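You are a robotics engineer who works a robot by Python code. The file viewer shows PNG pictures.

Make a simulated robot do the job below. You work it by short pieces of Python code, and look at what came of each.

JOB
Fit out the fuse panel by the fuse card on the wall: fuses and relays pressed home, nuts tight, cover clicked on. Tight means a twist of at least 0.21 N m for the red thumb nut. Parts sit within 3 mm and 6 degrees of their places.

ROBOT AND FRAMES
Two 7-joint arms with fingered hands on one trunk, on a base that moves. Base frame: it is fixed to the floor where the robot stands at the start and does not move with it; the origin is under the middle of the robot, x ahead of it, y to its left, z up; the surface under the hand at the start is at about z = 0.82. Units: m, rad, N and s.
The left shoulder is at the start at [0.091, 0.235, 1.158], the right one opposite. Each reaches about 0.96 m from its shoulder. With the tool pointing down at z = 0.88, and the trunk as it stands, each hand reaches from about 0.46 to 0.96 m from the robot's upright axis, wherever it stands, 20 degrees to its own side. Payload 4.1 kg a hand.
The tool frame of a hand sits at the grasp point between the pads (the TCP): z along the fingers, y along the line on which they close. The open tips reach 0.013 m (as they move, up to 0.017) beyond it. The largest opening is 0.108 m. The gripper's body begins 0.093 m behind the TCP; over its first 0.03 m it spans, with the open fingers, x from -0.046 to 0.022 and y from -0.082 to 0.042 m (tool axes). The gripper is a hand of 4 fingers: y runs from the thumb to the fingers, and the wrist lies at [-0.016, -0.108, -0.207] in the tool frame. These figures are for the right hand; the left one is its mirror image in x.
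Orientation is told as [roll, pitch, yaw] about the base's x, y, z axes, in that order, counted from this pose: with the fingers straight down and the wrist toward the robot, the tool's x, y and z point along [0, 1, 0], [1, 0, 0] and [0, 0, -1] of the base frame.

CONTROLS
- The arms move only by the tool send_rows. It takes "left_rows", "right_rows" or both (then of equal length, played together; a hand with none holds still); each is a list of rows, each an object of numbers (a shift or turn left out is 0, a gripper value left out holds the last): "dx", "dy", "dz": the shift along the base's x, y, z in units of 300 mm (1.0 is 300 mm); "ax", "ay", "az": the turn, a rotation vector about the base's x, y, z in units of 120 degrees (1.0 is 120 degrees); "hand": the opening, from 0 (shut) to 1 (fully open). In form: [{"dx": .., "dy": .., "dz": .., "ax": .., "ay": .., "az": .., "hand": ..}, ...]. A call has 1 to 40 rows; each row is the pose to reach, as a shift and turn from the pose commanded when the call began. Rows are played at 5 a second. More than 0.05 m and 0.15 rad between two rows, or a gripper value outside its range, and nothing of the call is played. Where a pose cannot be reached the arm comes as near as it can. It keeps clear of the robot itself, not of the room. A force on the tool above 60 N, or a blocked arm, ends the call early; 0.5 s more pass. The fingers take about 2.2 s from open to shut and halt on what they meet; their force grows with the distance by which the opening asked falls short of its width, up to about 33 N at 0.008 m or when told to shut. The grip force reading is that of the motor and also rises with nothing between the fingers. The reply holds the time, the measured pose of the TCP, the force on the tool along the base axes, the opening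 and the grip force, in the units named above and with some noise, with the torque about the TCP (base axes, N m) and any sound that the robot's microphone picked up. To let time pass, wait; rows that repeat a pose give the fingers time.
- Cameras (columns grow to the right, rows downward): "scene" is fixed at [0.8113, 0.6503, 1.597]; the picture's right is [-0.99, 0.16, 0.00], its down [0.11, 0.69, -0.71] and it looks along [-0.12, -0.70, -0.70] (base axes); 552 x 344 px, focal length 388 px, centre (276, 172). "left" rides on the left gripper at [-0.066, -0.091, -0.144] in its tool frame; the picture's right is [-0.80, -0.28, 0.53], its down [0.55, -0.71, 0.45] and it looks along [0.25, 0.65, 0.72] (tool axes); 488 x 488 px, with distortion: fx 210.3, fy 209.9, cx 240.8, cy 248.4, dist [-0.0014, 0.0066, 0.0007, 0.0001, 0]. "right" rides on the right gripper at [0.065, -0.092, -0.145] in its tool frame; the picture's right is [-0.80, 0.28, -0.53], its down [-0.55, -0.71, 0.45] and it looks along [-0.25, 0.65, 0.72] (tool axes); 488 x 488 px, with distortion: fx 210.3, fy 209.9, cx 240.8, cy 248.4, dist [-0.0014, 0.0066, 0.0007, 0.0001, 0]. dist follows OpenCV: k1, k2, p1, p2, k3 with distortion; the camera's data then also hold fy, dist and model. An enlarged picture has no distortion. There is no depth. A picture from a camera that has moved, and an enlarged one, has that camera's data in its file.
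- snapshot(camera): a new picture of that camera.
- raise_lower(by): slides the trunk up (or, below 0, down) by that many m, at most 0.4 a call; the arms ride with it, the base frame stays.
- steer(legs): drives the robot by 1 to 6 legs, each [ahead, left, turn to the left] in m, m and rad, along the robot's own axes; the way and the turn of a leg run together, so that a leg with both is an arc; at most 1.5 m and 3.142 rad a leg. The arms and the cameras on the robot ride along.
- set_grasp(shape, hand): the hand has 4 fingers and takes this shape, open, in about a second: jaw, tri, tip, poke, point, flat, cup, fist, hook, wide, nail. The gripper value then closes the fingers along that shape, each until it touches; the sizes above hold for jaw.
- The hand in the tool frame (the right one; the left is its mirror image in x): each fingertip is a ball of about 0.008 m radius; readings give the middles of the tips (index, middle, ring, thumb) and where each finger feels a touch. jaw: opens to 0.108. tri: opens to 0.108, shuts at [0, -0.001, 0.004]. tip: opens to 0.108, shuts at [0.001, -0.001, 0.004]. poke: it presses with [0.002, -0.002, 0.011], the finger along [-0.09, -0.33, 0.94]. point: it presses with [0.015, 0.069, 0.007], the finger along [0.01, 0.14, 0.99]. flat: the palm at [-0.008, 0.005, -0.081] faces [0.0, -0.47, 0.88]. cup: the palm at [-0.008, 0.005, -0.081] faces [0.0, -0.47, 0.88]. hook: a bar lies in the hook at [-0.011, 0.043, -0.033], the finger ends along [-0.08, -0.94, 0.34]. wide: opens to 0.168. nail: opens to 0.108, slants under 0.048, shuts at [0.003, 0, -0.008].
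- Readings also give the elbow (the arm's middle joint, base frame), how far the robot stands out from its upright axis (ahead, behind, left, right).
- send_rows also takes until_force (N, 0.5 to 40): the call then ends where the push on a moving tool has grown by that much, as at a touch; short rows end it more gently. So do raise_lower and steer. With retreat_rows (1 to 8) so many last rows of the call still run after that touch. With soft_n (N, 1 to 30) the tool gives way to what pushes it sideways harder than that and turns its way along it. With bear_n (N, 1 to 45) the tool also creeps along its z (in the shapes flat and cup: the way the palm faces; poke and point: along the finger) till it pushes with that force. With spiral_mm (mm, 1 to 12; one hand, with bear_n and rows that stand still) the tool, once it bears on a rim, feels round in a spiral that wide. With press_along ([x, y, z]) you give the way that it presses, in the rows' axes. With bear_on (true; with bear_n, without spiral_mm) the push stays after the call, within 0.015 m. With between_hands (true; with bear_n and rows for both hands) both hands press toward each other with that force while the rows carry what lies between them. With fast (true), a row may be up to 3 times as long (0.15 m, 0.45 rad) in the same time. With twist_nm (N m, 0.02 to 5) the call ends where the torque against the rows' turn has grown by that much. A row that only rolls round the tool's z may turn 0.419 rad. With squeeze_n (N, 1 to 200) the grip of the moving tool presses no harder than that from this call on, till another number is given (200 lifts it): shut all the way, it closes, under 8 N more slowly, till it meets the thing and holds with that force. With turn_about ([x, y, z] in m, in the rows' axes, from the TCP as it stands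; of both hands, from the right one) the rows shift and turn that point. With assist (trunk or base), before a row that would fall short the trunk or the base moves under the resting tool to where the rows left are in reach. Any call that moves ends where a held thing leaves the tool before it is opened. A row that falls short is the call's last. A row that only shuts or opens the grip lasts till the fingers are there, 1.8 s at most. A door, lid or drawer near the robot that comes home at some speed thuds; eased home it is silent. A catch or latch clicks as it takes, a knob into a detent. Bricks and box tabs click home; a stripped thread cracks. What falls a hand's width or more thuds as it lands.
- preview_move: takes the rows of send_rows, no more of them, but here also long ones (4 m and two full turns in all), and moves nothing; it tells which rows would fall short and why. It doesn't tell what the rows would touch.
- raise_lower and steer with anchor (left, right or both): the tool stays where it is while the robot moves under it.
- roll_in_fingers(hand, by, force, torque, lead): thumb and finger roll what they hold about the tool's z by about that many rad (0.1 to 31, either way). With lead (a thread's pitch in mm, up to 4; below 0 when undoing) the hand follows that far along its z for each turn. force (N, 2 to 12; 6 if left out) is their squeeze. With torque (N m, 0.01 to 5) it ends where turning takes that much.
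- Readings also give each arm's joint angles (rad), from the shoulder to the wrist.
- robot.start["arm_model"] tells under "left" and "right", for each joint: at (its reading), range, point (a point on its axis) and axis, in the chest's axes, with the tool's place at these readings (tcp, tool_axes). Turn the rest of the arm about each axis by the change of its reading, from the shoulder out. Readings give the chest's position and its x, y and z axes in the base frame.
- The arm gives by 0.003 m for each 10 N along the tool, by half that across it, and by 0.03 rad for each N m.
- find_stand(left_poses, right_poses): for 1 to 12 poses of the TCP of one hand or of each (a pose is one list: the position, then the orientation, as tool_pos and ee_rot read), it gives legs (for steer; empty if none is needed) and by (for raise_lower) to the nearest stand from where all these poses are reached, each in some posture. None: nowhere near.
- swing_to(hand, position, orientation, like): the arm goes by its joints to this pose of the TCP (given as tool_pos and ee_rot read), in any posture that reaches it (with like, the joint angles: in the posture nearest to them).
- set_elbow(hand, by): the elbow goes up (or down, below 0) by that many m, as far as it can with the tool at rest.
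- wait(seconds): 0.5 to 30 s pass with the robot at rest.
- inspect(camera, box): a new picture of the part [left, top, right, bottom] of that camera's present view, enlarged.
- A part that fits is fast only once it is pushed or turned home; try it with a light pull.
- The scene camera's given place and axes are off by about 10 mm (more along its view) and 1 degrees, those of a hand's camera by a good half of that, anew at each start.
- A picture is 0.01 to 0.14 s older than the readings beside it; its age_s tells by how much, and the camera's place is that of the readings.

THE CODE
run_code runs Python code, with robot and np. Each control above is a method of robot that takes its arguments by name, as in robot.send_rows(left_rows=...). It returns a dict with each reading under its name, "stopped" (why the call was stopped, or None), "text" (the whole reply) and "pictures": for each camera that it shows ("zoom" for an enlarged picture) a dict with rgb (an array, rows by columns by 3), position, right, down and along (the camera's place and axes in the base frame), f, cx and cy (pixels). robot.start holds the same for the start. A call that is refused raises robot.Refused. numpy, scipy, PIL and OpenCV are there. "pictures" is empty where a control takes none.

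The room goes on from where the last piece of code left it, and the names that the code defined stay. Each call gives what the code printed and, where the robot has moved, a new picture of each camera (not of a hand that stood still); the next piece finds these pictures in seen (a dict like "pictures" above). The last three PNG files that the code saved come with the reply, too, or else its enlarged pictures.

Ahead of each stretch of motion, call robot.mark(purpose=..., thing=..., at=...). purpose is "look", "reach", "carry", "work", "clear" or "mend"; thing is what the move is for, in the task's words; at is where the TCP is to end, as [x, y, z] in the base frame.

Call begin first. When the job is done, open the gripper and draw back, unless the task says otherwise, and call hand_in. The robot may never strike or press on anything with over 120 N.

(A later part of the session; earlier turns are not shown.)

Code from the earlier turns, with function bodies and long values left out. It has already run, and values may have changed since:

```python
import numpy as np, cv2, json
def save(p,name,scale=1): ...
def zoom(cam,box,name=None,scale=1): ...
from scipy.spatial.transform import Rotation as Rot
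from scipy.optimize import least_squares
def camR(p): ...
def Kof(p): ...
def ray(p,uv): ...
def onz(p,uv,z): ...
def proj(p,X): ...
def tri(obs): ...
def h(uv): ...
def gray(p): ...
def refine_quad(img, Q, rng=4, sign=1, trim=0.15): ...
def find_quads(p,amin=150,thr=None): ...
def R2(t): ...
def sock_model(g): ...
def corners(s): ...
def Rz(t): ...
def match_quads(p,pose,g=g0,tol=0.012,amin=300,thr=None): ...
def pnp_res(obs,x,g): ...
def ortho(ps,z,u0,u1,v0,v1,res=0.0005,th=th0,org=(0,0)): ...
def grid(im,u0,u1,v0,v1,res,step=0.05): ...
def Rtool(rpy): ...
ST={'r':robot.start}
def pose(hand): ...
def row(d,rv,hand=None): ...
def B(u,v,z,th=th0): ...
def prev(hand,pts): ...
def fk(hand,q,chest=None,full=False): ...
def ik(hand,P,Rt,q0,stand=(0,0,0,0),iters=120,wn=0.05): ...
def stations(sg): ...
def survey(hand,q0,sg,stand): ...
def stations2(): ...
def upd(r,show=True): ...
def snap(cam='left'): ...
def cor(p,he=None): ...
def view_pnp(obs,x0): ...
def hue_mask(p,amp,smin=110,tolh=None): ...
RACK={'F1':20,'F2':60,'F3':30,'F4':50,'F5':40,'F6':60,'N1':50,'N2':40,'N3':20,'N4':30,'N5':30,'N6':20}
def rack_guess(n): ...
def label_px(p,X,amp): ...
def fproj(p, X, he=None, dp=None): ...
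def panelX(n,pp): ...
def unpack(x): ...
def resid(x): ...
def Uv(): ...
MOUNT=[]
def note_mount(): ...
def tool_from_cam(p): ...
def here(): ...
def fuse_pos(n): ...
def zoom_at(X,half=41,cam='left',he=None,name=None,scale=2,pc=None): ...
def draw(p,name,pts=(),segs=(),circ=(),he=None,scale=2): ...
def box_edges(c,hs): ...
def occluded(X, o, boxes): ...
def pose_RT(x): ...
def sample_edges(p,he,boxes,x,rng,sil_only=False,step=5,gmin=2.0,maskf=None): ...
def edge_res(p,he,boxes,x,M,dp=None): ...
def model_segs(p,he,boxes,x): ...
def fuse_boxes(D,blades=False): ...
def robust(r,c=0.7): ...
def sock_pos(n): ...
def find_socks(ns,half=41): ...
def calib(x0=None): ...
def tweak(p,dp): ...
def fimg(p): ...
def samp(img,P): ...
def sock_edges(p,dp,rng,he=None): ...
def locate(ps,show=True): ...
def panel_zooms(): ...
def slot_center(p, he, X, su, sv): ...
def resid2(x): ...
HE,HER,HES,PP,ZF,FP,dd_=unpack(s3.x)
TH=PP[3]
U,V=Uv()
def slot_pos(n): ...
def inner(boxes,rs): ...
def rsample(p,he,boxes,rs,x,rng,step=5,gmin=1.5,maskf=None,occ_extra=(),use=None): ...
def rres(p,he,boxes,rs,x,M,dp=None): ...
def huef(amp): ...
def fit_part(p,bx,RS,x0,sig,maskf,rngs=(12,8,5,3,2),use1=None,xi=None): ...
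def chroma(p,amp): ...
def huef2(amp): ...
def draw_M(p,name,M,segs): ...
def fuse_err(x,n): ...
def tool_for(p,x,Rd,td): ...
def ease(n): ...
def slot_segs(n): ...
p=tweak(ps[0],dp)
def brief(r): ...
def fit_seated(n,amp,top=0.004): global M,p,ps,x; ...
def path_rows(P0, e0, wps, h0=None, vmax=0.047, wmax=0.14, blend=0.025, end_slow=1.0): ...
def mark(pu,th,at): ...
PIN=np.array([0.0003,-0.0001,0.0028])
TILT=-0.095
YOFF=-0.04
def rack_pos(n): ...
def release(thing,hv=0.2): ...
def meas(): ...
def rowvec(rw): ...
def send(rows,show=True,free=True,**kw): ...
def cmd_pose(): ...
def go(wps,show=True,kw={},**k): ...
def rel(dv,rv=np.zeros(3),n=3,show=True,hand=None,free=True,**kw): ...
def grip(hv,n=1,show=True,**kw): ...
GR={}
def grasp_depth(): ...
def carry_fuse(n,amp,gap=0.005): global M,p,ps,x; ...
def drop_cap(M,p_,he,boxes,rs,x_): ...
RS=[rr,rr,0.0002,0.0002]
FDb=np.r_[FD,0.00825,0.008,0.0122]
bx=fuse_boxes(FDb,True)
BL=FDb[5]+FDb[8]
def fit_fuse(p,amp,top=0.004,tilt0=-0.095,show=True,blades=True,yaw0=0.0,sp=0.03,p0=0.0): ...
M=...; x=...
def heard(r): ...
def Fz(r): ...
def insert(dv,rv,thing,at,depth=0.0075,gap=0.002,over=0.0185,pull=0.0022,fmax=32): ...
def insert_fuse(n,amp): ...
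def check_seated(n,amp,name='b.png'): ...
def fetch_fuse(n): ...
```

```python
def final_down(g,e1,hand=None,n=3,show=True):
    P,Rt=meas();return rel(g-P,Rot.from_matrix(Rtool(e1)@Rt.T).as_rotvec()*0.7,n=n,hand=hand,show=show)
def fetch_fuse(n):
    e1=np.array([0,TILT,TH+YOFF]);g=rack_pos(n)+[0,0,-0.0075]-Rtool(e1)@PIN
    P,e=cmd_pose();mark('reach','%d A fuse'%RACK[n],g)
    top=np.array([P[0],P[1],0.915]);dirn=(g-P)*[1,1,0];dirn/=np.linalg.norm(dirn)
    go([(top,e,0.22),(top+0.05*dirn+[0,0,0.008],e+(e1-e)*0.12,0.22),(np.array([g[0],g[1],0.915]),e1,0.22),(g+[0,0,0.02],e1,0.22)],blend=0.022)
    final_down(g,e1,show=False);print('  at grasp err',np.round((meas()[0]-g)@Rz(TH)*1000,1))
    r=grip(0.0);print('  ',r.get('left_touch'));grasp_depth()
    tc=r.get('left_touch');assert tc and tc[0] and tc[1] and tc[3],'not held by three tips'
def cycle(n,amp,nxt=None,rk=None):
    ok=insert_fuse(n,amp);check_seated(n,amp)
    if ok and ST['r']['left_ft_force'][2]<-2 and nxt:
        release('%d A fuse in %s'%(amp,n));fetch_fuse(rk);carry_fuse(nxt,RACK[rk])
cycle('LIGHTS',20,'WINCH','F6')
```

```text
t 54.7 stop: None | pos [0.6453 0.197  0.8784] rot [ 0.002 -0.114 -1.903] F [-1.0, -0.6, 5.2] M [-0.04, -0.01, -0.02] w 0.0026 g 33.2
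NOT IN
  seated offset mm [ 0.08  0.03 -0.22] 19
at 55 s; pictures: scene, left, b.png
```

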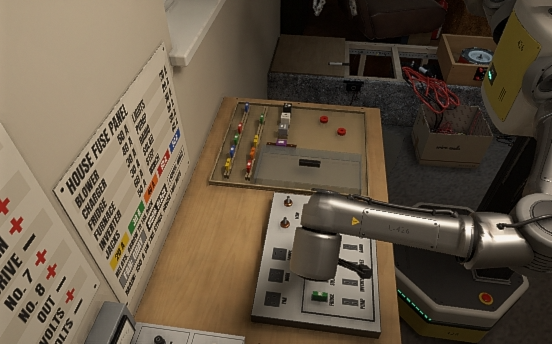

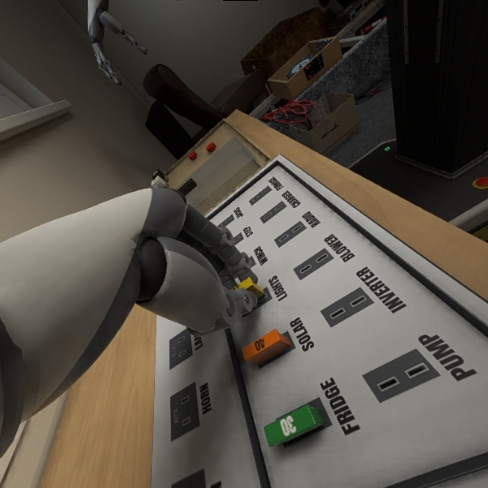

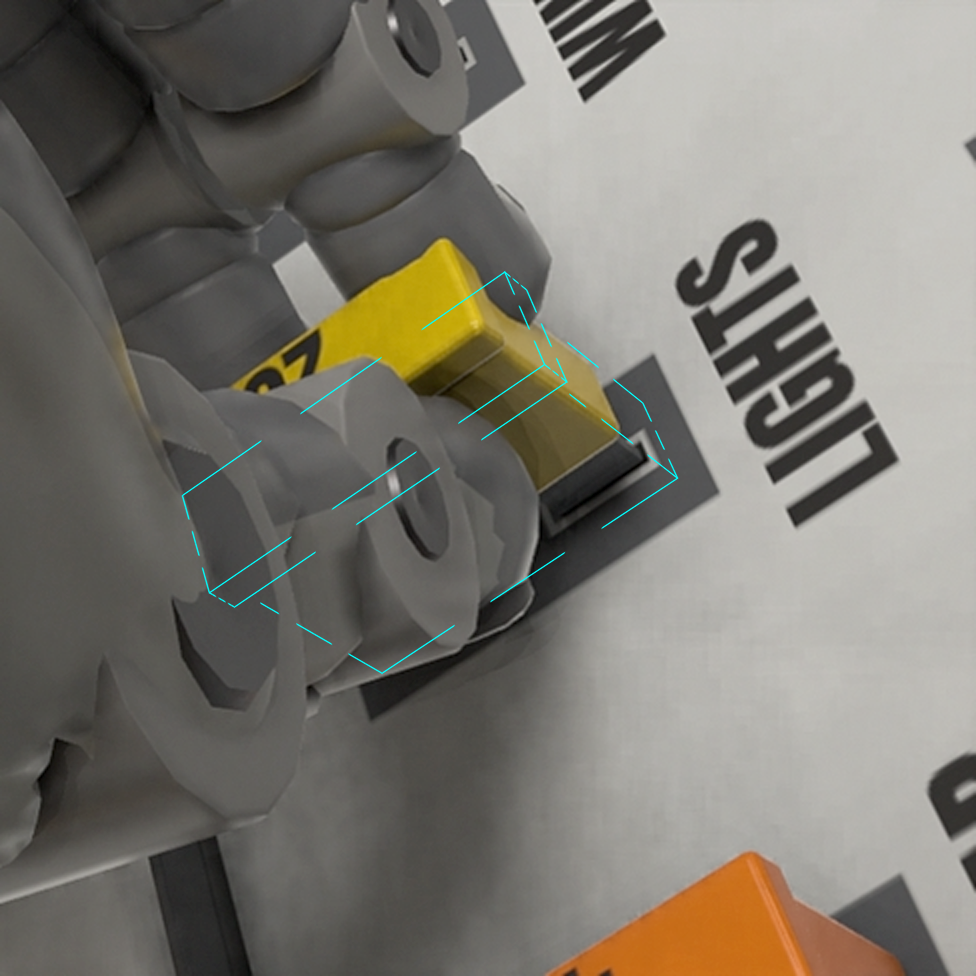

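```python
def press_home(over=0.0185,pull=0.0018,fmax=32):
    r=send([row([0,0,-over*s],np.zeros(3)) for s in(0.25,0.5,0.75,1.0)],free=False,until_force=fmax);print('  ',heard(r))
    if not heard(r):print('NO SNAP');return False
    F=r['left_ft_force'][2];z0=meas()[0][2]
    r=rel([0,0,(F/1850 if not r['stopped'] else 0)+pull],n=3,free=False);print('   pull',r['left_ft_force'],'rose mm %.1f'%((meas()[0][2]-z0)*1000),heard(r))
    return True
def insert(dv,rv,thing,at,depth=0.0075,gap=0.002,**k):
    mark('work','press '+thing+' home',at);z0=meas()[0][2]+dv[2]-gap
    n1=2 if (np.linalg.norm(rv)>0.03 or np.linalg.norm(dv[:2])>0.0015) else 1
    rows=[row(dv*s,rv*s) for s in ([0.6,1.0] if n1==2 else [1.0])]+[row(dv+[0,0,-(gap+depth)*j/3],rv) for j in(1,2,3)]
    r=send(rows,free=False,until_force=10);dep=z0-meas()[0][2];print('   depth mm %.1f'%(dep*1000))
    if dep<0.003: print('NOT IN');return False
    return press_home(**k)
def after(ok,n,amp,nxt,rk):
    check_seated(n,amp)
    if ok and ST['r']['left_ft_force'][2]<-2 and nxt:
        release('%d A fuse in %s'%(amp,n));fetch_fuse(rk);carry_fuse(nxt,RACK[rk])
def cycle(n,amp,nxt=None,rk=None): after(insert_fuse(n,amp),n,amp,nxt,rk)
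after(press_home(),'LIGHTS',20,'WINCH','F6')
```

```text
t 56.0 stop: None | pos [0.6454 0.1977 0.868 ] rot [ 0.008 -0.11  -1.903] F [1.0, -0.5, 20.0] M [0.03, 0.0, 0.14] w 0.0026 g 33.1
   ['heard: snap']
t 57.1 stop: None | pos [0.6455 0.1973 0.8694] rot [ 0.007 -0.112 -1.906] F [-1.7, -2.2, -3.0] M [-0.02, -0.01, 0.07] w 0.0019 g 32.4
   pull [-1.7, -2.2, -3.0] rose mm 1.5 []
  seated offset mm [-0.12 -0.05 -0.87] 95
t 64.6 stop: None | pos [ 0.7648 -0.4159  0.8773] rot [-0.002 -0.096 -0.31 ] F [-0.8, 0.1, 1.1] M [-0.03, -0.03, 0.03] w 0.0236 g 0.0
  rows 20 err mm [ 1.45  0.29 -0.08] rot [-0.002  -0.0003  0.0024]
  at grasp err [ 0.2  0.4 -0.4]
t 67.5 stop: None | pos [ 0.7637 -0.4155  0.8574] rot [-0.001 -0.096 -0.31 ] F [2.8, -0.6, -0.2] M [0.0, -0.07, 0.03] w 0.0001 g 33.0
   [[-0.0119, 0.0042, 0.003], [0.0079, 0.0045, 0.0047], None, [-0.0008, -0.0037, 0.0022]]
  pinch below top mm 7.9
t 72.6 stop: None | pos [0.6324 0.1528 0.887 ] rot [ 0.    -0.093 -1.883] F [-1.0, 0.5, 0.1] M [0.01, 0.0, -0.02] w 0.0 g 33.0
  rows 19 err mm [-2.03 -1.27 -0.24] rot [ 0.0015 -0.001   0.0006]
  locate: n [50, 128, 148, 46, 65] med res 0.08 dp [0.49 1.1  1.06 0.42 0.21 0.7 ]
  fuse: n 92 score 76 blade pts 34 med 0.14 pinch in part mm [ 0.87  0.61 -7.15] rel rot [ 0.015 -0.031  0.022]
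  tip vs slot (u,v,z) mm [-2.08 -0.47  4.38] rot (u,v,z) [-0.013  0.03  -0.016]
at 73 s; pictures: scene, left, b.png, a.png
```

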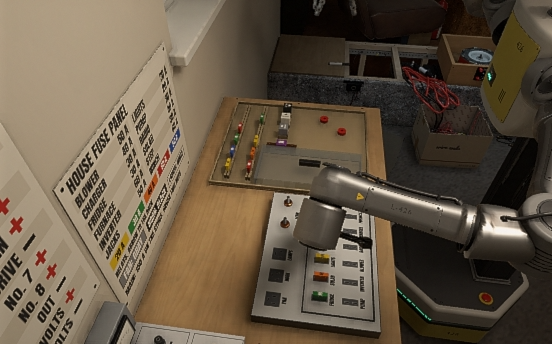

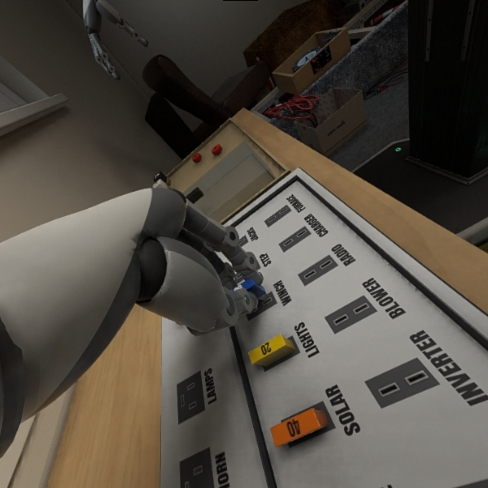

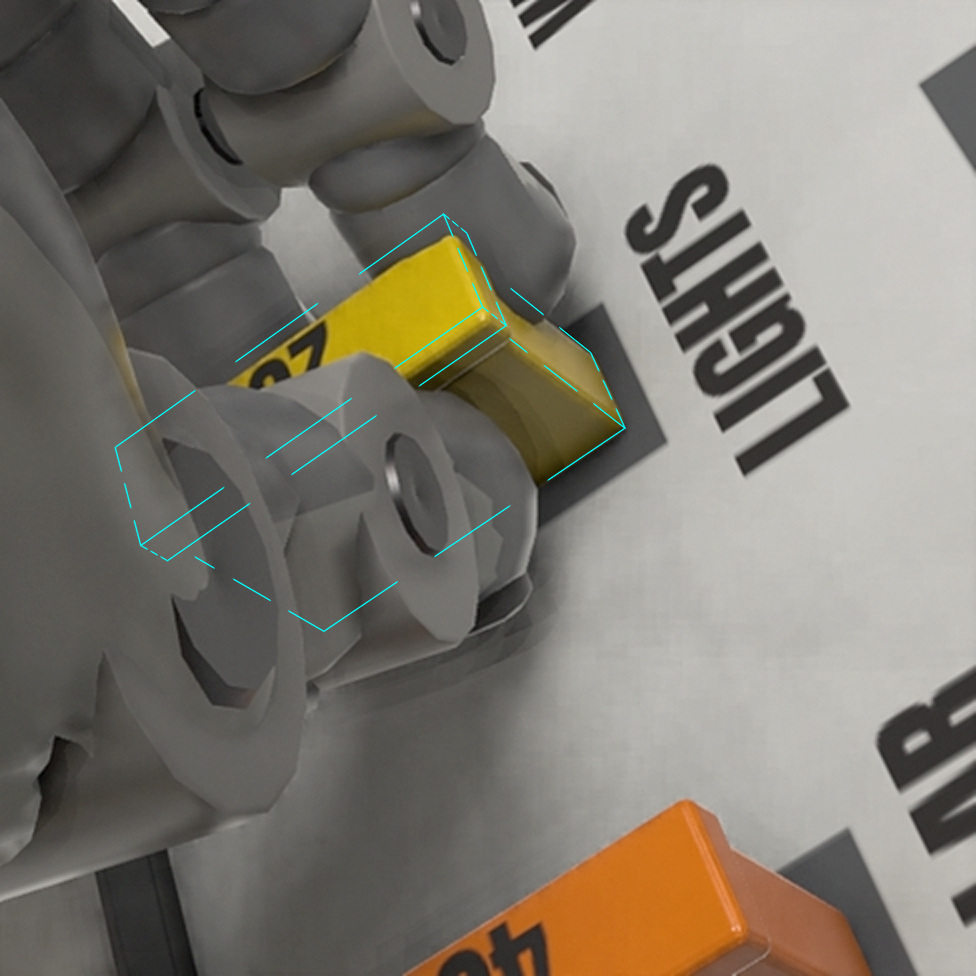

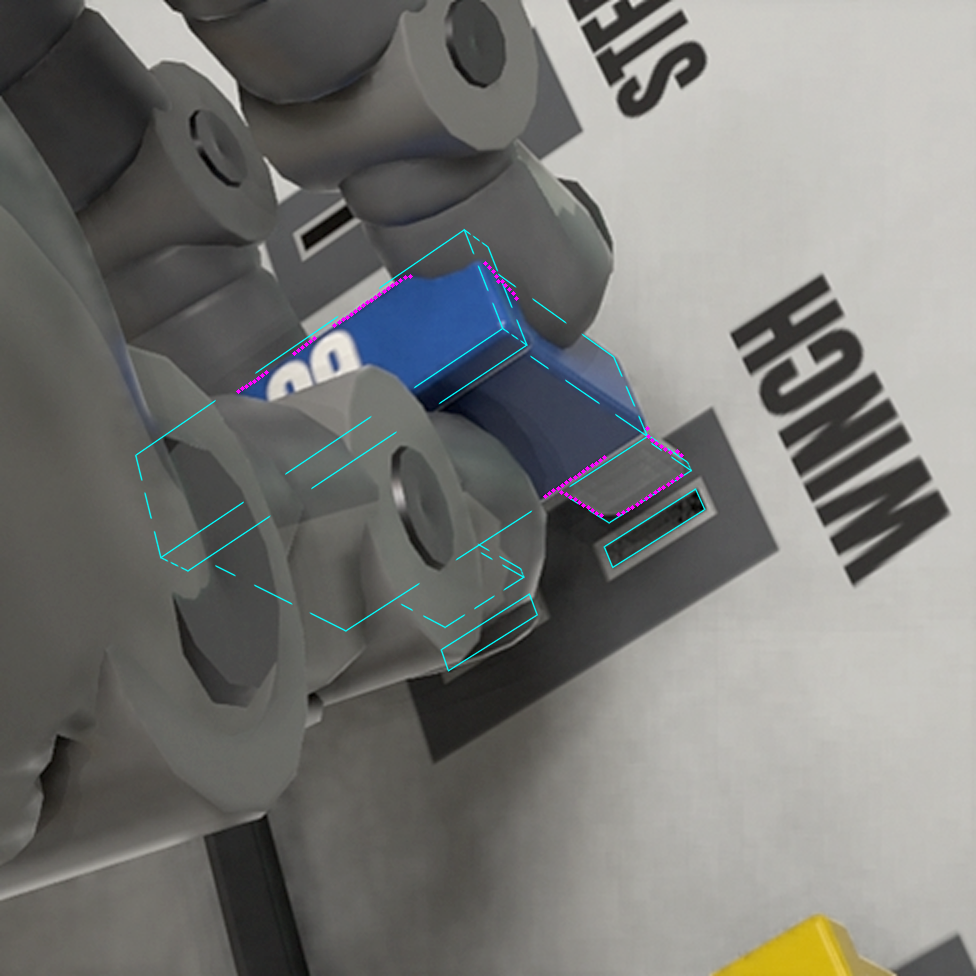

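```python
print(ST['r']['left_fingertips'],ST['r']['left_touch'])
def fetch_fuse(n):
    e1=np.array([0,TILT,TH+YOFF]);g=rack_pos(n)+[0,0,-0.0075]-Rtool(e1)@PIN+0.0013*V
    P,e=cmd_pose();mark('reach','%d A fuse'%RACK[n],g)
    top=np.array([P[0],P[1],0.915]);dirn=(g-P)*[1,1,0];dirn/=np.linalg.norm(dirn)
    go([(top,e,0.22),(top+0.05*dirn+[0,0,0.008],e+(e1-e)*0.12,0.22),(np.array([g[0],g[1],0.915]),e1,0.22),(g+[0,0,0.02],e1,0.22)],blend=0.022)
    final_down(g,e1,show=False);print('  at grasp err',np.round((meas()[0]-g)@Rz(TH)*1000,1))
    r=grip(0.0);print('  ',r.get('left_touch'));grasp_depth()
    tc=r.get('left_touch');assert tc and tc[0] and tc[1] and tc[3],'not held by three tips'
cycle('WINCH',60,'STEP','N5')
```

```text
[[-0.0137, 0.0056, 0.0033], [0.0098, 0.0067, 0.0051], [0.0272, -0.004, -0.0712], [-0.0007, -0.009, 0.0029]] [[-0.0136, 0.0035, 0.0025], [0.0084, 0.0034, 0.0037], None, [-0.0012, -0.0044, 0.003]]
t 74.1 stop: None | pos [0.6341 0.1517 0.8786] rot [ 0.029 -0.083 -1.874] F [0.0, 0.0, 4.9] M [-0.01, -0.02, -0.1] w 0.0006 g 32.7
   depth mm 4.3
t 75.4 stop: None | pos [0.6347 0.1517 0.8678] rot [ 0.034 -0.081 -1.874] F [-2.0, 3.3, 19.6] M [0.04, -0.03, -0.11] w 0.002 g 32.5
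   ['heard: snap']
t 76.5 stop: None | pos [0.6353 0.1527 0.8684] rot [ 0.028 -0.082 -1.875] F [-0.6, 0.4, -1.7] M [0.03, -0.06, -0.14] w 0.002 g 33.0
   pull [-0.6, 0.4, -1.7] rose mm 0.8 []
  seated offset mm [-0.05 -0.04 -0.35] 76
at 76 s; pictures: scene, left, b.png
```

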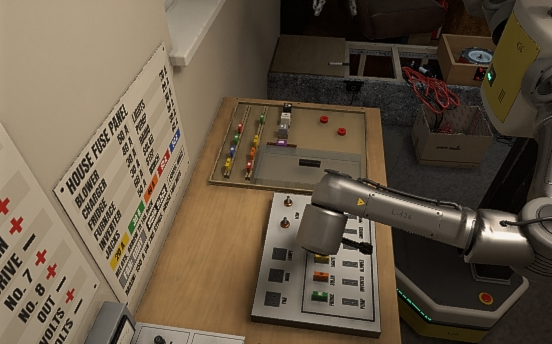

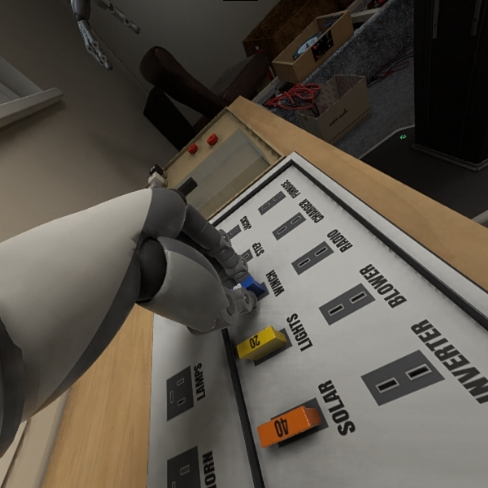

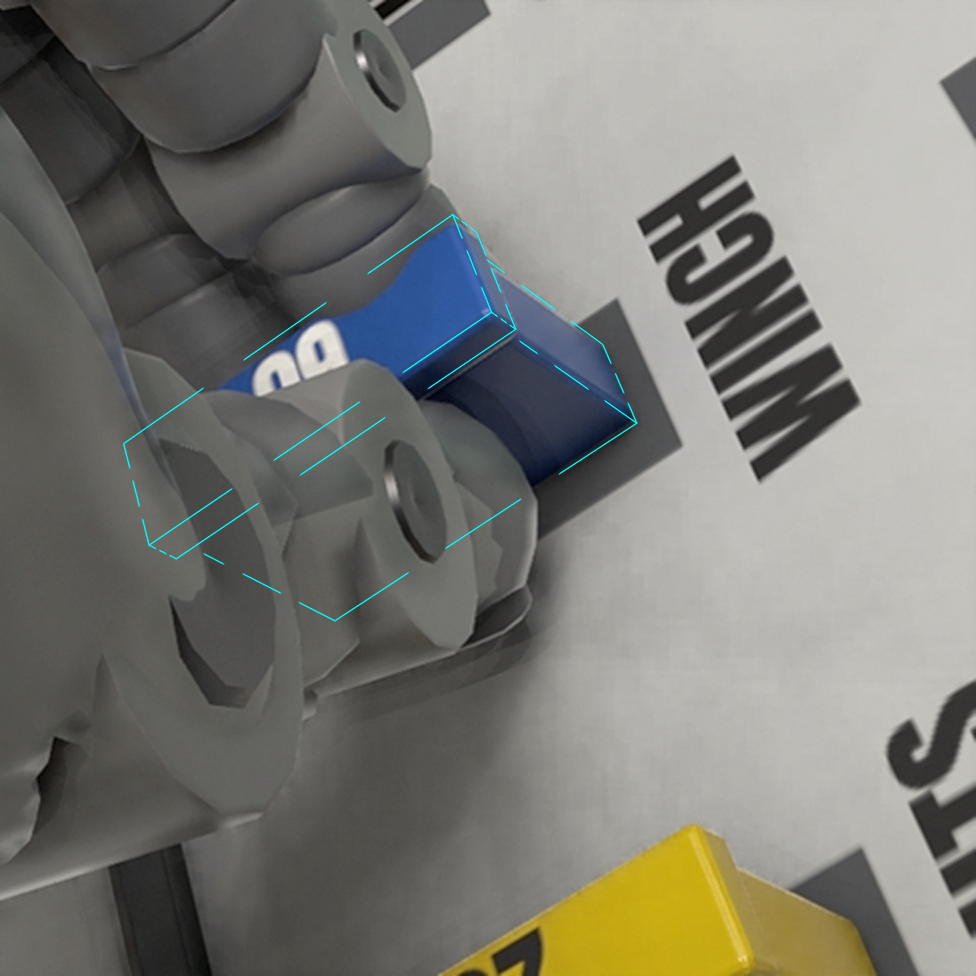

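```python
press_home.__defaults__=(0.0195,0.0028,32)
def after(ok,n,amp,nxt,rk):
    check_seated(n,amp)
    if ok and ST['r']['left_ft_force'][2]<-1.2 and nxt:
        release('%d A fuse in %s'%(amp,n));fetch_fuse(rk);carry_fuse(nxt,RACK[rk]);print(ST['r']['left_fingertips'])
after(True,'WINCH',60,'STEP','N5')
```

```text
seated offset mm [-0.05 -0.05 -0.35] 76
t 82.3 stop: None | pos [ 0.7216 -0.3444  0.877 ] rot [-0.001 -0.091 -0.314] F [-0.8, 0.7, -0.7] M [0.01, 0.0, 0.02] w 0.024 g 0.0
  rows 17 err mm [ 0.79  0.45 -0.49] rot [ 0.0007  0.0025 -0.0015]
  at grasp err [-1.9  2.1  1.2]
t 84.5 stop: None | pos [ 0.7209 -0.3424  0.8594] rot [-0.001 -0.091 -0.314] F [1.4, -0.6, -0.4] M [-0.02, -0.01, -0.02] w 0.0031 g 33.0
   [[-0.0104, 0.0026, 0.0046], [0.0091, 0.0015, 0.0046], None, [0.0002, -0.0058, 0.0006]]
  pinch below top mm 6.1
t 89.4 stop: None | pos [0.6227 0.1088 0.8884] rot [ 0.003 -0.098 -1.879] F [0.0, -0.2, 0.7] M [0.0, 0.02, 0.0] w 0.0006 g 32.7
  rows 18 err mm [0.93 0.64 0.15] rot [-0.0024 -0.0017  0.0059]
  locate: n [30, 61, 89, 6, 7] med res 0.17 dp [-0.18 -0.24  0.03 -0.99  0.37  0.43]
  fuse: n 108 score 52 blade pts 14 med 0.52 pinch in part mm [-0.64  0.48 -5.55] rel rot [0.    0.111 0.083]
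  tip vs slot (u,v,z) mm [3.61 0.84 5.04] rot (u,v,z) [-0.004 -0.113  0.05 ]
[[-0.0095, 0.0095, 0.0053], [0.0105, 0.007, 0.0036], [0.0282, -0.0045, -0.0703], [-0.0006, -0.0094, 0.0016]]
at 89 s; pictures: scene, left, b.png, a.png
```

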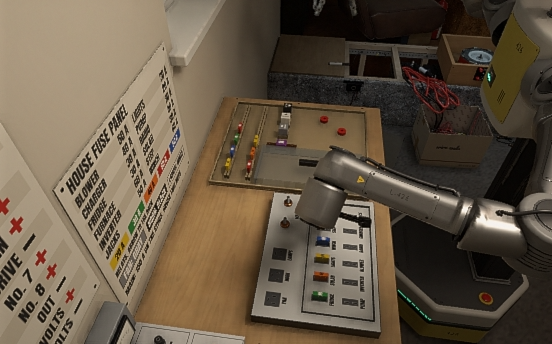

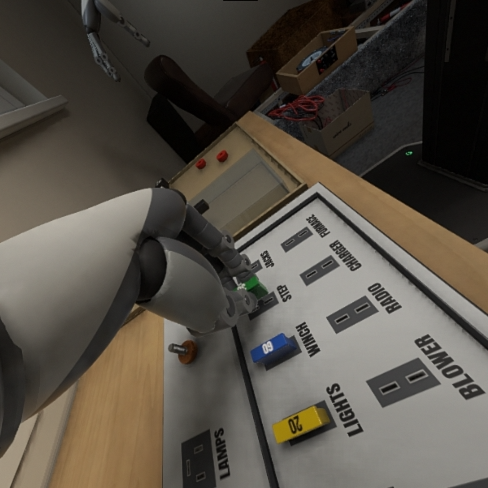

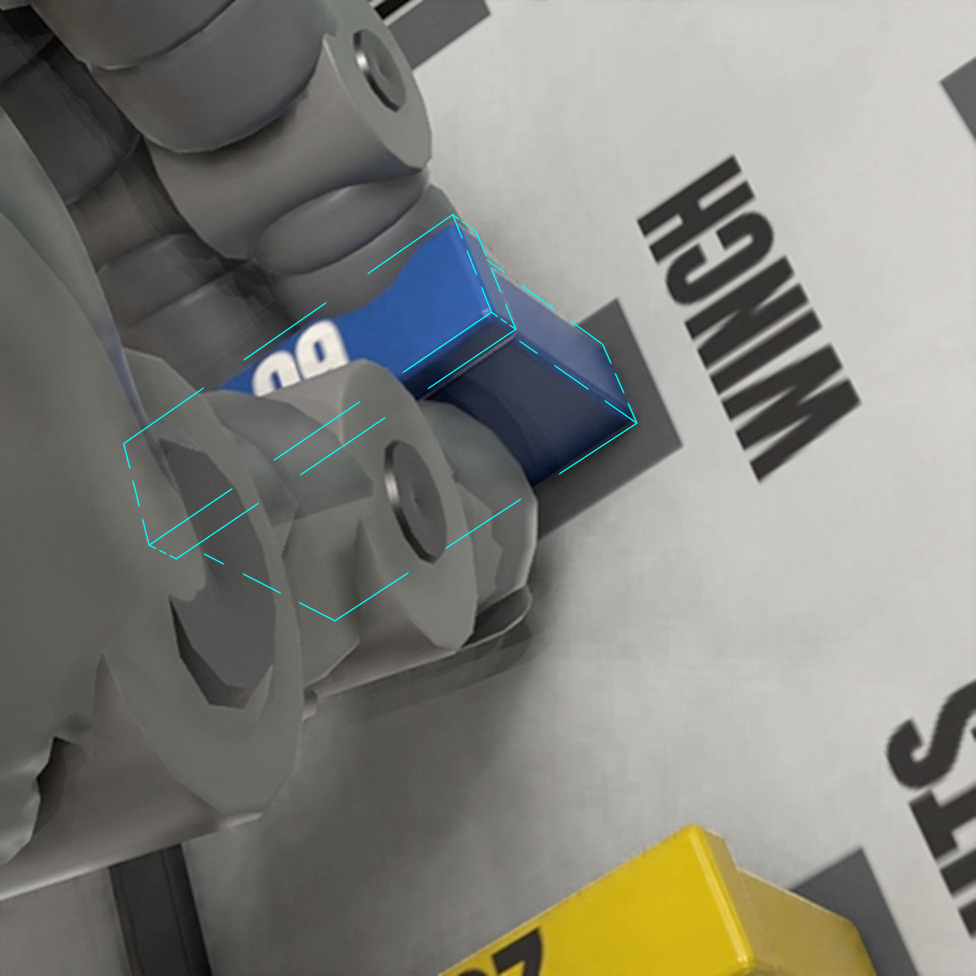

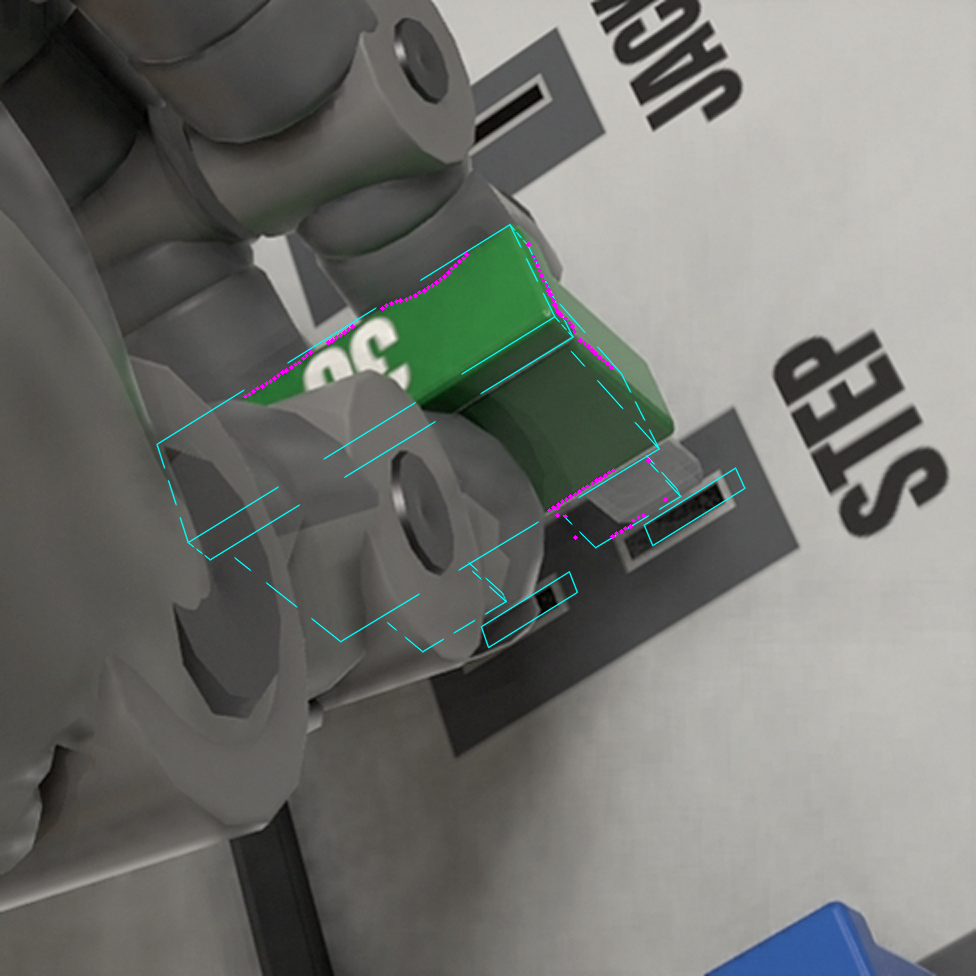

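```python
Mm=np.array(MOUNT);print(len(Mm),Mm.mean(0),Mm.std(0)*1000);print(np.round((Mm[-8:]-Mm.mean(0))*1000,1))
def locate(ps,show=True,edges=None):
    edges=edges or sock_edges;best=None
    for st in ([0,0],[.002,0],[-.002,0],[0,.002],[0,-.002]):
        dp=np.r_[st[0]*U+st[1]*V,0,0,0]
        for rng in(16,10,5,2):
            Ms=[edges(p,dp,rng) for p in ps]
            raw=lambda dp:np.concatenate([((fproj(p,M[:,:3],HE,dp)-M[:,5:7])*M[:,3:5]).sum(1) for p,M in zip(ps,Ms) if len(M)]+[np.zeros(1)])
            f=lambda dp:np.r_[robust(raw(dp),rng/3),dp/np.r_[[0.001]*3,[0.002]*3]]
            dp=least_squares(f,dp,x_scale=0.001).x
        rr_=raw(dp);sc=(np.abs(rr_)<0.3).sum()
        if best is None or sc>best[0]:best=(sc,dp,[len(M) for M in Ms],np.median(np.abs(rr_)))
        elif abs(sc-best[0])<0.05*sc and np.abs(dp-best[1]).max()<0.0003 and best[3]<0.12:break
    if show:print('  locate: n',best[2],'med res %.2f'%best[3],'dp',np.round(best[1]*1000,2))
    return best[1]
def fit_fuse(p,amp,top=0.004,tilt0=-0.095,show=True,blades=True,yaw0=0.0,sp=0.035):
    Pt,Rt=tool_from_cam(p)
    Rn=Rt@np.array([[-1,0,0],[0,1,0],[0,0,-1.]]).T@Rot.from_rotvec([tilt0,0,0]).as_matrix()
    yaw=np.arctan2(Rn[1,0],Rn[0,0]);rv=Rot.from_matrix(Rz(-yaw)@Rn).as_rotvec()
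    c=Pt+Rt@PIN;x0=np.r_[c+Rn@[0,0,top+0.0028],rv[:2],yaw+yaw0];best=None
    def pri(y):
        R,t=pose_RT(y);l=R.T@(c-t)
        return np.r_[l[0]/0.003,l[1]/0.0004,(l[2]+top+0.0028)/0.0009,(y[3:6]-x0[3:6])/[0.06,sp,0.06]]
    for sx in(0,0.0015,-0.0015,0.003,-0.003):
      for st in(0.025,-0.025):
        x=x0+np.r_[Rn[:,0]*sx,0,st,0]
        for i,rng in enumerate((12,8,5,3,2)):
            M=drop_cap(rsample(p,HE,bx,RS,x,rng,maskf=huef2(amp),step=3,use=(0,1,3) if (i>1 and blades) else (0,1)),p,HE,bx,RS,x)
            so=least_squares(lambda y:np.r_[robust(rres(p,HE,bx,RS,y,M),max(0.6,rng/3))*0.6,pri(y)],x,x_scale=0.001,max_nfev=15);x=so.x
        rs_=rres(p,HE,bx,RS,x,M);sc=np.exp(-0.5*(rs_/0.6)**2).sum()-0.5*np.sum(pri(x)**2)
        if best is None or sc>best[0]:best=(sc,x,M,rs_)
    sc,x,M,rs_=best;R,t=pose_RT(x);GR['sc']=sc
    if show:print('  fuse: n',len(M),'score %.0f'%sc,'blade pts',int((M[:,0]>1).sum()),'med %.2f'%np.median(np.abs(rs_)),'pinch in part mm',np.round(R.T@(c-t)*1000,2),'rel rot',np.round(Rot.from_matrix(Rn.T@R).as_rotvec(),3))
    return x,M
def panel_zooms():
    pc=snap();Pt,Rt=tool_from_cam(pc)
    return [zoom_at(Pt+[0,0,-0.018],41,pc=pc),zoom('left',[240,170,350,280]),zoom('left',[280,235,400,355]),zoom('left',[330,300,460,430]),zoom('left',[150,340,290,480])]
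import time;t0=time.time()
ps=panel_zooms();dp=locate(ps);p=tweak(ps[0],dp);x,M=fit_fuse(p,30,top=GR['d']-0.0028,yaw0=-YOFF);fuse_err(x,'STEP')
draw_M(p,'a.png',M,model_segs(p,HE,bx,x)+slot_segs('STEP'));print(time.time()-t0)
```

```text
36 [-0.0654 -0.0915 -0.1451 -0.5985 -0.8405 -2.4668] [0.6416 0.7166 0.7575 1.6207 2.0537 1.2992]
[[-0.  -1.6  1.4  2.1  4.5  1. ]
 [-0.1  0.5  0.  -0.3  1.7 -0.7]
 [-0.6  0.4 -0.3  0.8  0.9  0.8]
 [ 0.1 -0.4 -0.8  1.  -3.6  2.8]
 [ 0.5 -0.4 -0.7 -3.1 -3.   1.8]
 [ 0.6  0.4  1.9 -1.   0.7 -0. ]
 [-0.5 -0.1  0.3 -1.3 -3.3  1.2]
 [ 0.2  0.2 -0.7  0.6  3.  -3.6]]
  locate: n [60, 89, 128, 98, 50] med res 0.08 dp [-1.87  0.2   0.   -0.64  1.37 -0.66]
  fuse: n 109 score 63 blade pts 34 med 0.35 pinch in part mm [-1.18  0.1  -5.12] rel rot [-0.026  0.019  0.03 ]
  tip vs slot (u,v,z) mm [-1.61  1.13  4.39] rot (u,v,z) [ 0.024 -0.02  -0.003]
11.053682565689087
at 89 s; pictures: a.png
```

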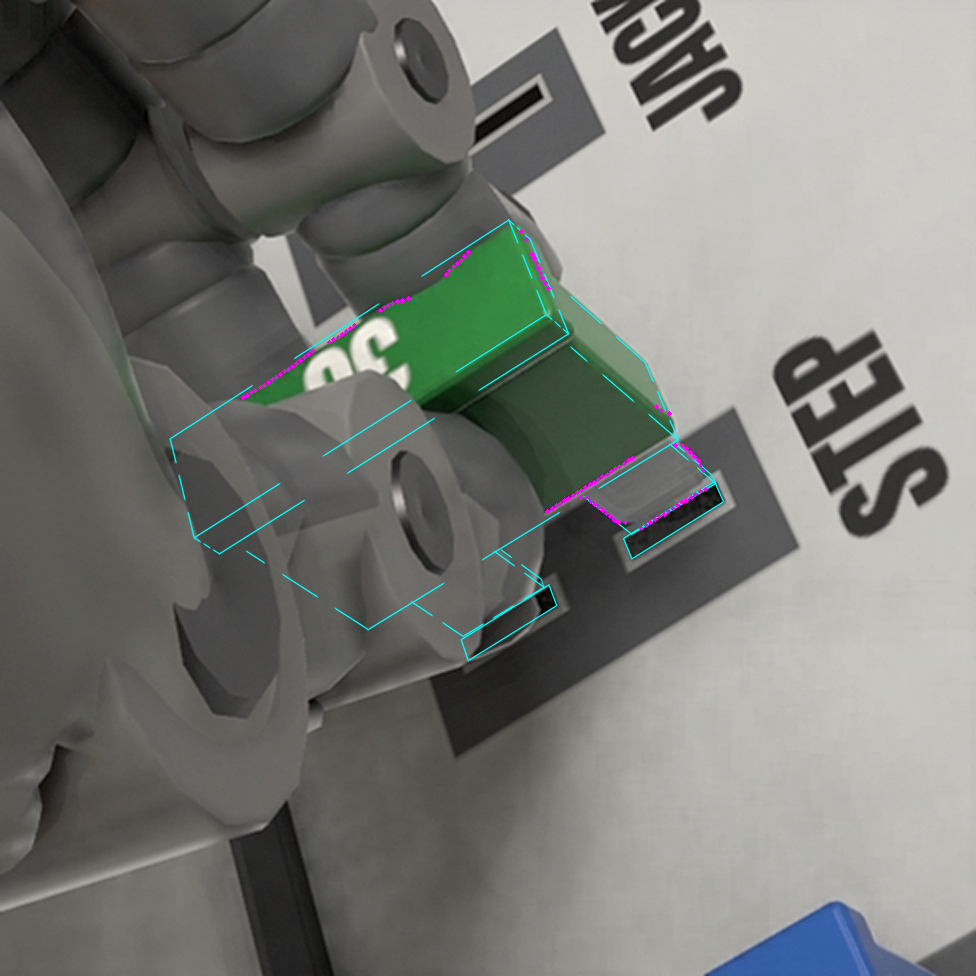

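```python
def huef2(amp):
    def mf(p,m,n,bi):
        c=chroma(p,amp);a=(m-2.5*n).round().astype(int);b=(m+2.5*n).round().astype(int);ci,co=c[a[1],a[0]],c[b[1],b[0]]
        if bi>1:return ci<0.15 and co<0.15
        return ci>(0.07 if amp in(30,60) else 0.12) and co<0.55*ci
    return mf
x,M=fit_fuse(p,30,top=GR['d']-0.0028,yaw0=-YOFF);fuse_err(x,'STEP')
def rack_offset(n):
    # where the target fuse appears against its mapped place, from the hand camera on the way in
    q=zoom_at(rack_pos(n)+[0,0,-0.008],41);x0=np.r_[rack_pos(n),0,0,TH-np.pi/2];best=None
    for st in ([0,0],[.002,0],[-.002,0],[0,.002],[0,-.002]):
        xf,Mf,so=fit_part(q,bx[:2],RS[:2],x0,np.array([.003,.003,.0004,.002,.002,.002]),huef(RACK[n]),rngs=(12,8,4,2),xi=x0+np.r_[st[0]*U+st[1]*V,0,0,0])
        sc=(np.abs(rres(q,HE,bx[:2],RS[:2],xf,Mf))<0.6).sum()
        if best is None or sc>best[0]:best=(sc,xf[:3]-x0[:3])
    print('  seen offset',np.round(best[1]@Rz(TH)*1000,1),best[0]);return best[1] if best[0]>40 else np.zeros(3)
def fetch_fuse(n):
    e1=np.array([0,TILT,TH+YOFF]);g=rack_pos(n)+[0,0,-0.008]-Rtool(e1)@PIN+0.0006*V
    P,e=cmd_pose();mark('reach','%d A fuse'%RACK[n],g)
    top=np.array([P[0],P[1],0.915]);dirn=(g-P)*[1,1,0];dirn/=np.linalg.norm(dirn)
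    go([(top,e,0.22),(top+0.05*dirn+[0,0,0.008],e+(e1-e)*0.12,0.22),(np.array([g[0],g[1],0.915]),e1,0.22),(g+[0,0,0.022],e1,0.22)],blend=0.022)
    o=rack_offset(n);Pc,Rc=tool_from_cam(snap());Pm,Rm=meas()
    dv=g+o-Pc;dv2=g-Pm;dv=0.65*dv+0.35*dv2;dv[2]=dv2[2]
    rel(dv,Rot.from_matrix(Rtool(e1)@Rm.T).as_rotvec()*0.5,n=3,show=False);print('  at grasp err',np.round((meas()[0]-g)@Rz(TH)*1000,1))
    r=grip(0.0);print('  ',r.get('left_touch'));grasp_depth();GR['d']=0.5*GR['d']+0.5*0.008
    tc=r.get('left_touch');assert tc and tc[0] and tc[1] and tc[3],'not held by three tips'
cycle('STEP',30,'JACKS','F4')
```

```text
fuse: n 140 score 89 blade pts 33 med 0.32 pinch in part mm [-1.76  0.13 -5.17] rel rot [-0.028  0.036  0.046]
  tip vs slot (u,v,z) mm [-1.69  1.2   4.42] rot (u,v,z) [ 0.026 -0.037  0.013]
t 90.9 stop: None | pos [0.6244 0.1067 0.8794] rot [-0.031 -0.126 -1.89 ] F [0.5, 0.2, 4.0] M [0.04, 0.02, -0.03] w 0.0013 g 32.8
   depth mm 5.8
t 92.2 stop: None | pos [0.6247 0.1055 0.8689] rot [-0.032 -0.126 -1.888] F [-3.8, 3.5, 23.9] M [0.07, 0.04, 0.08] w 0.0014 g 33.0
   ['heard: snap']
t 93.3 stop: None | pos [0.6237 0.1064 0.8701] rot [-0.04  -0.127 -1.887] F [-1.2, -0.7, -6.7] M [-0.02, -0.01, 0.08] w 0.0005 g 33.0
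   pull [-1.2, -0.7, -6.7] rose mm 1.3 []
  seated offset mm [ 0.04  0.02 -0.49] 113
t 99.9 stop: None | pos [ 0.7921 -0.3078  0.8788] rot [ 0.001 -0.098 -0.311] F [0.3, 0.6, -0.2] M [-0.01, 0.0, -0.02] w 0.0239 g 0.1
  rows 17 err mm [-0.85 -0.96 -0.78] rot [-0.0007 -0.0018  0.0024]
  seen offset [-0.8  0.  -0.1] 84
  at grasp err [0.2 1.  0.6]
t 102.7 stop: None | pos [ 0.7939 -0.3067  0.8581] rot [ 0.001 -0.098 -0.313] F [0.7, -0.5, 0.1] M [-0.02, -0.02, -0.1] w 0.0021 g 33.5
   [[-0.0039, 0.0051, 0.0029], [0.0091, 0.0031, 0.0036], None, [-0.0015, -0.0042, 0.0034]]
  pinch below top mm 7.3
t 107.6 stop: None | pos [0.6097 0.0648 0.8866] rot [ 0.002 -0.095 -1.885] F [0.5, -0.2, 0.1] M [0.01, 0.02, -0.02] w 0.0003 g 33.1
  rows 18 err mm [0.02 0.47 0.1 ] rot [-0.0003 -0.0026 -0.0013]
  locate: n [35, 36, 105, 97, 13] med res 0.13 dp [-0.67  0.57 -0.06 -0.73  1.2   0.41]
  fuse: n 107 score 61 blade pts 25 med 0.49 pinch in part mm [-1.74  0.31 -6.69] rel rot [ 0.05  -0.044 -0.011]
  tip vs slot (u,v,z) mm [-3.9  -0.31  4.65] rot (u,v,z) [-0.049  0.043 -0.052]
[[-0.012, 0.0071, 0.0036], [0.0092, 0.0065, 0.0043], [0.0275, -0.0048, -0.0709], [-0.0013, -0.0083, 0.0021]]
at 108 s; pictures: scene, left, b.png, a.png
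```

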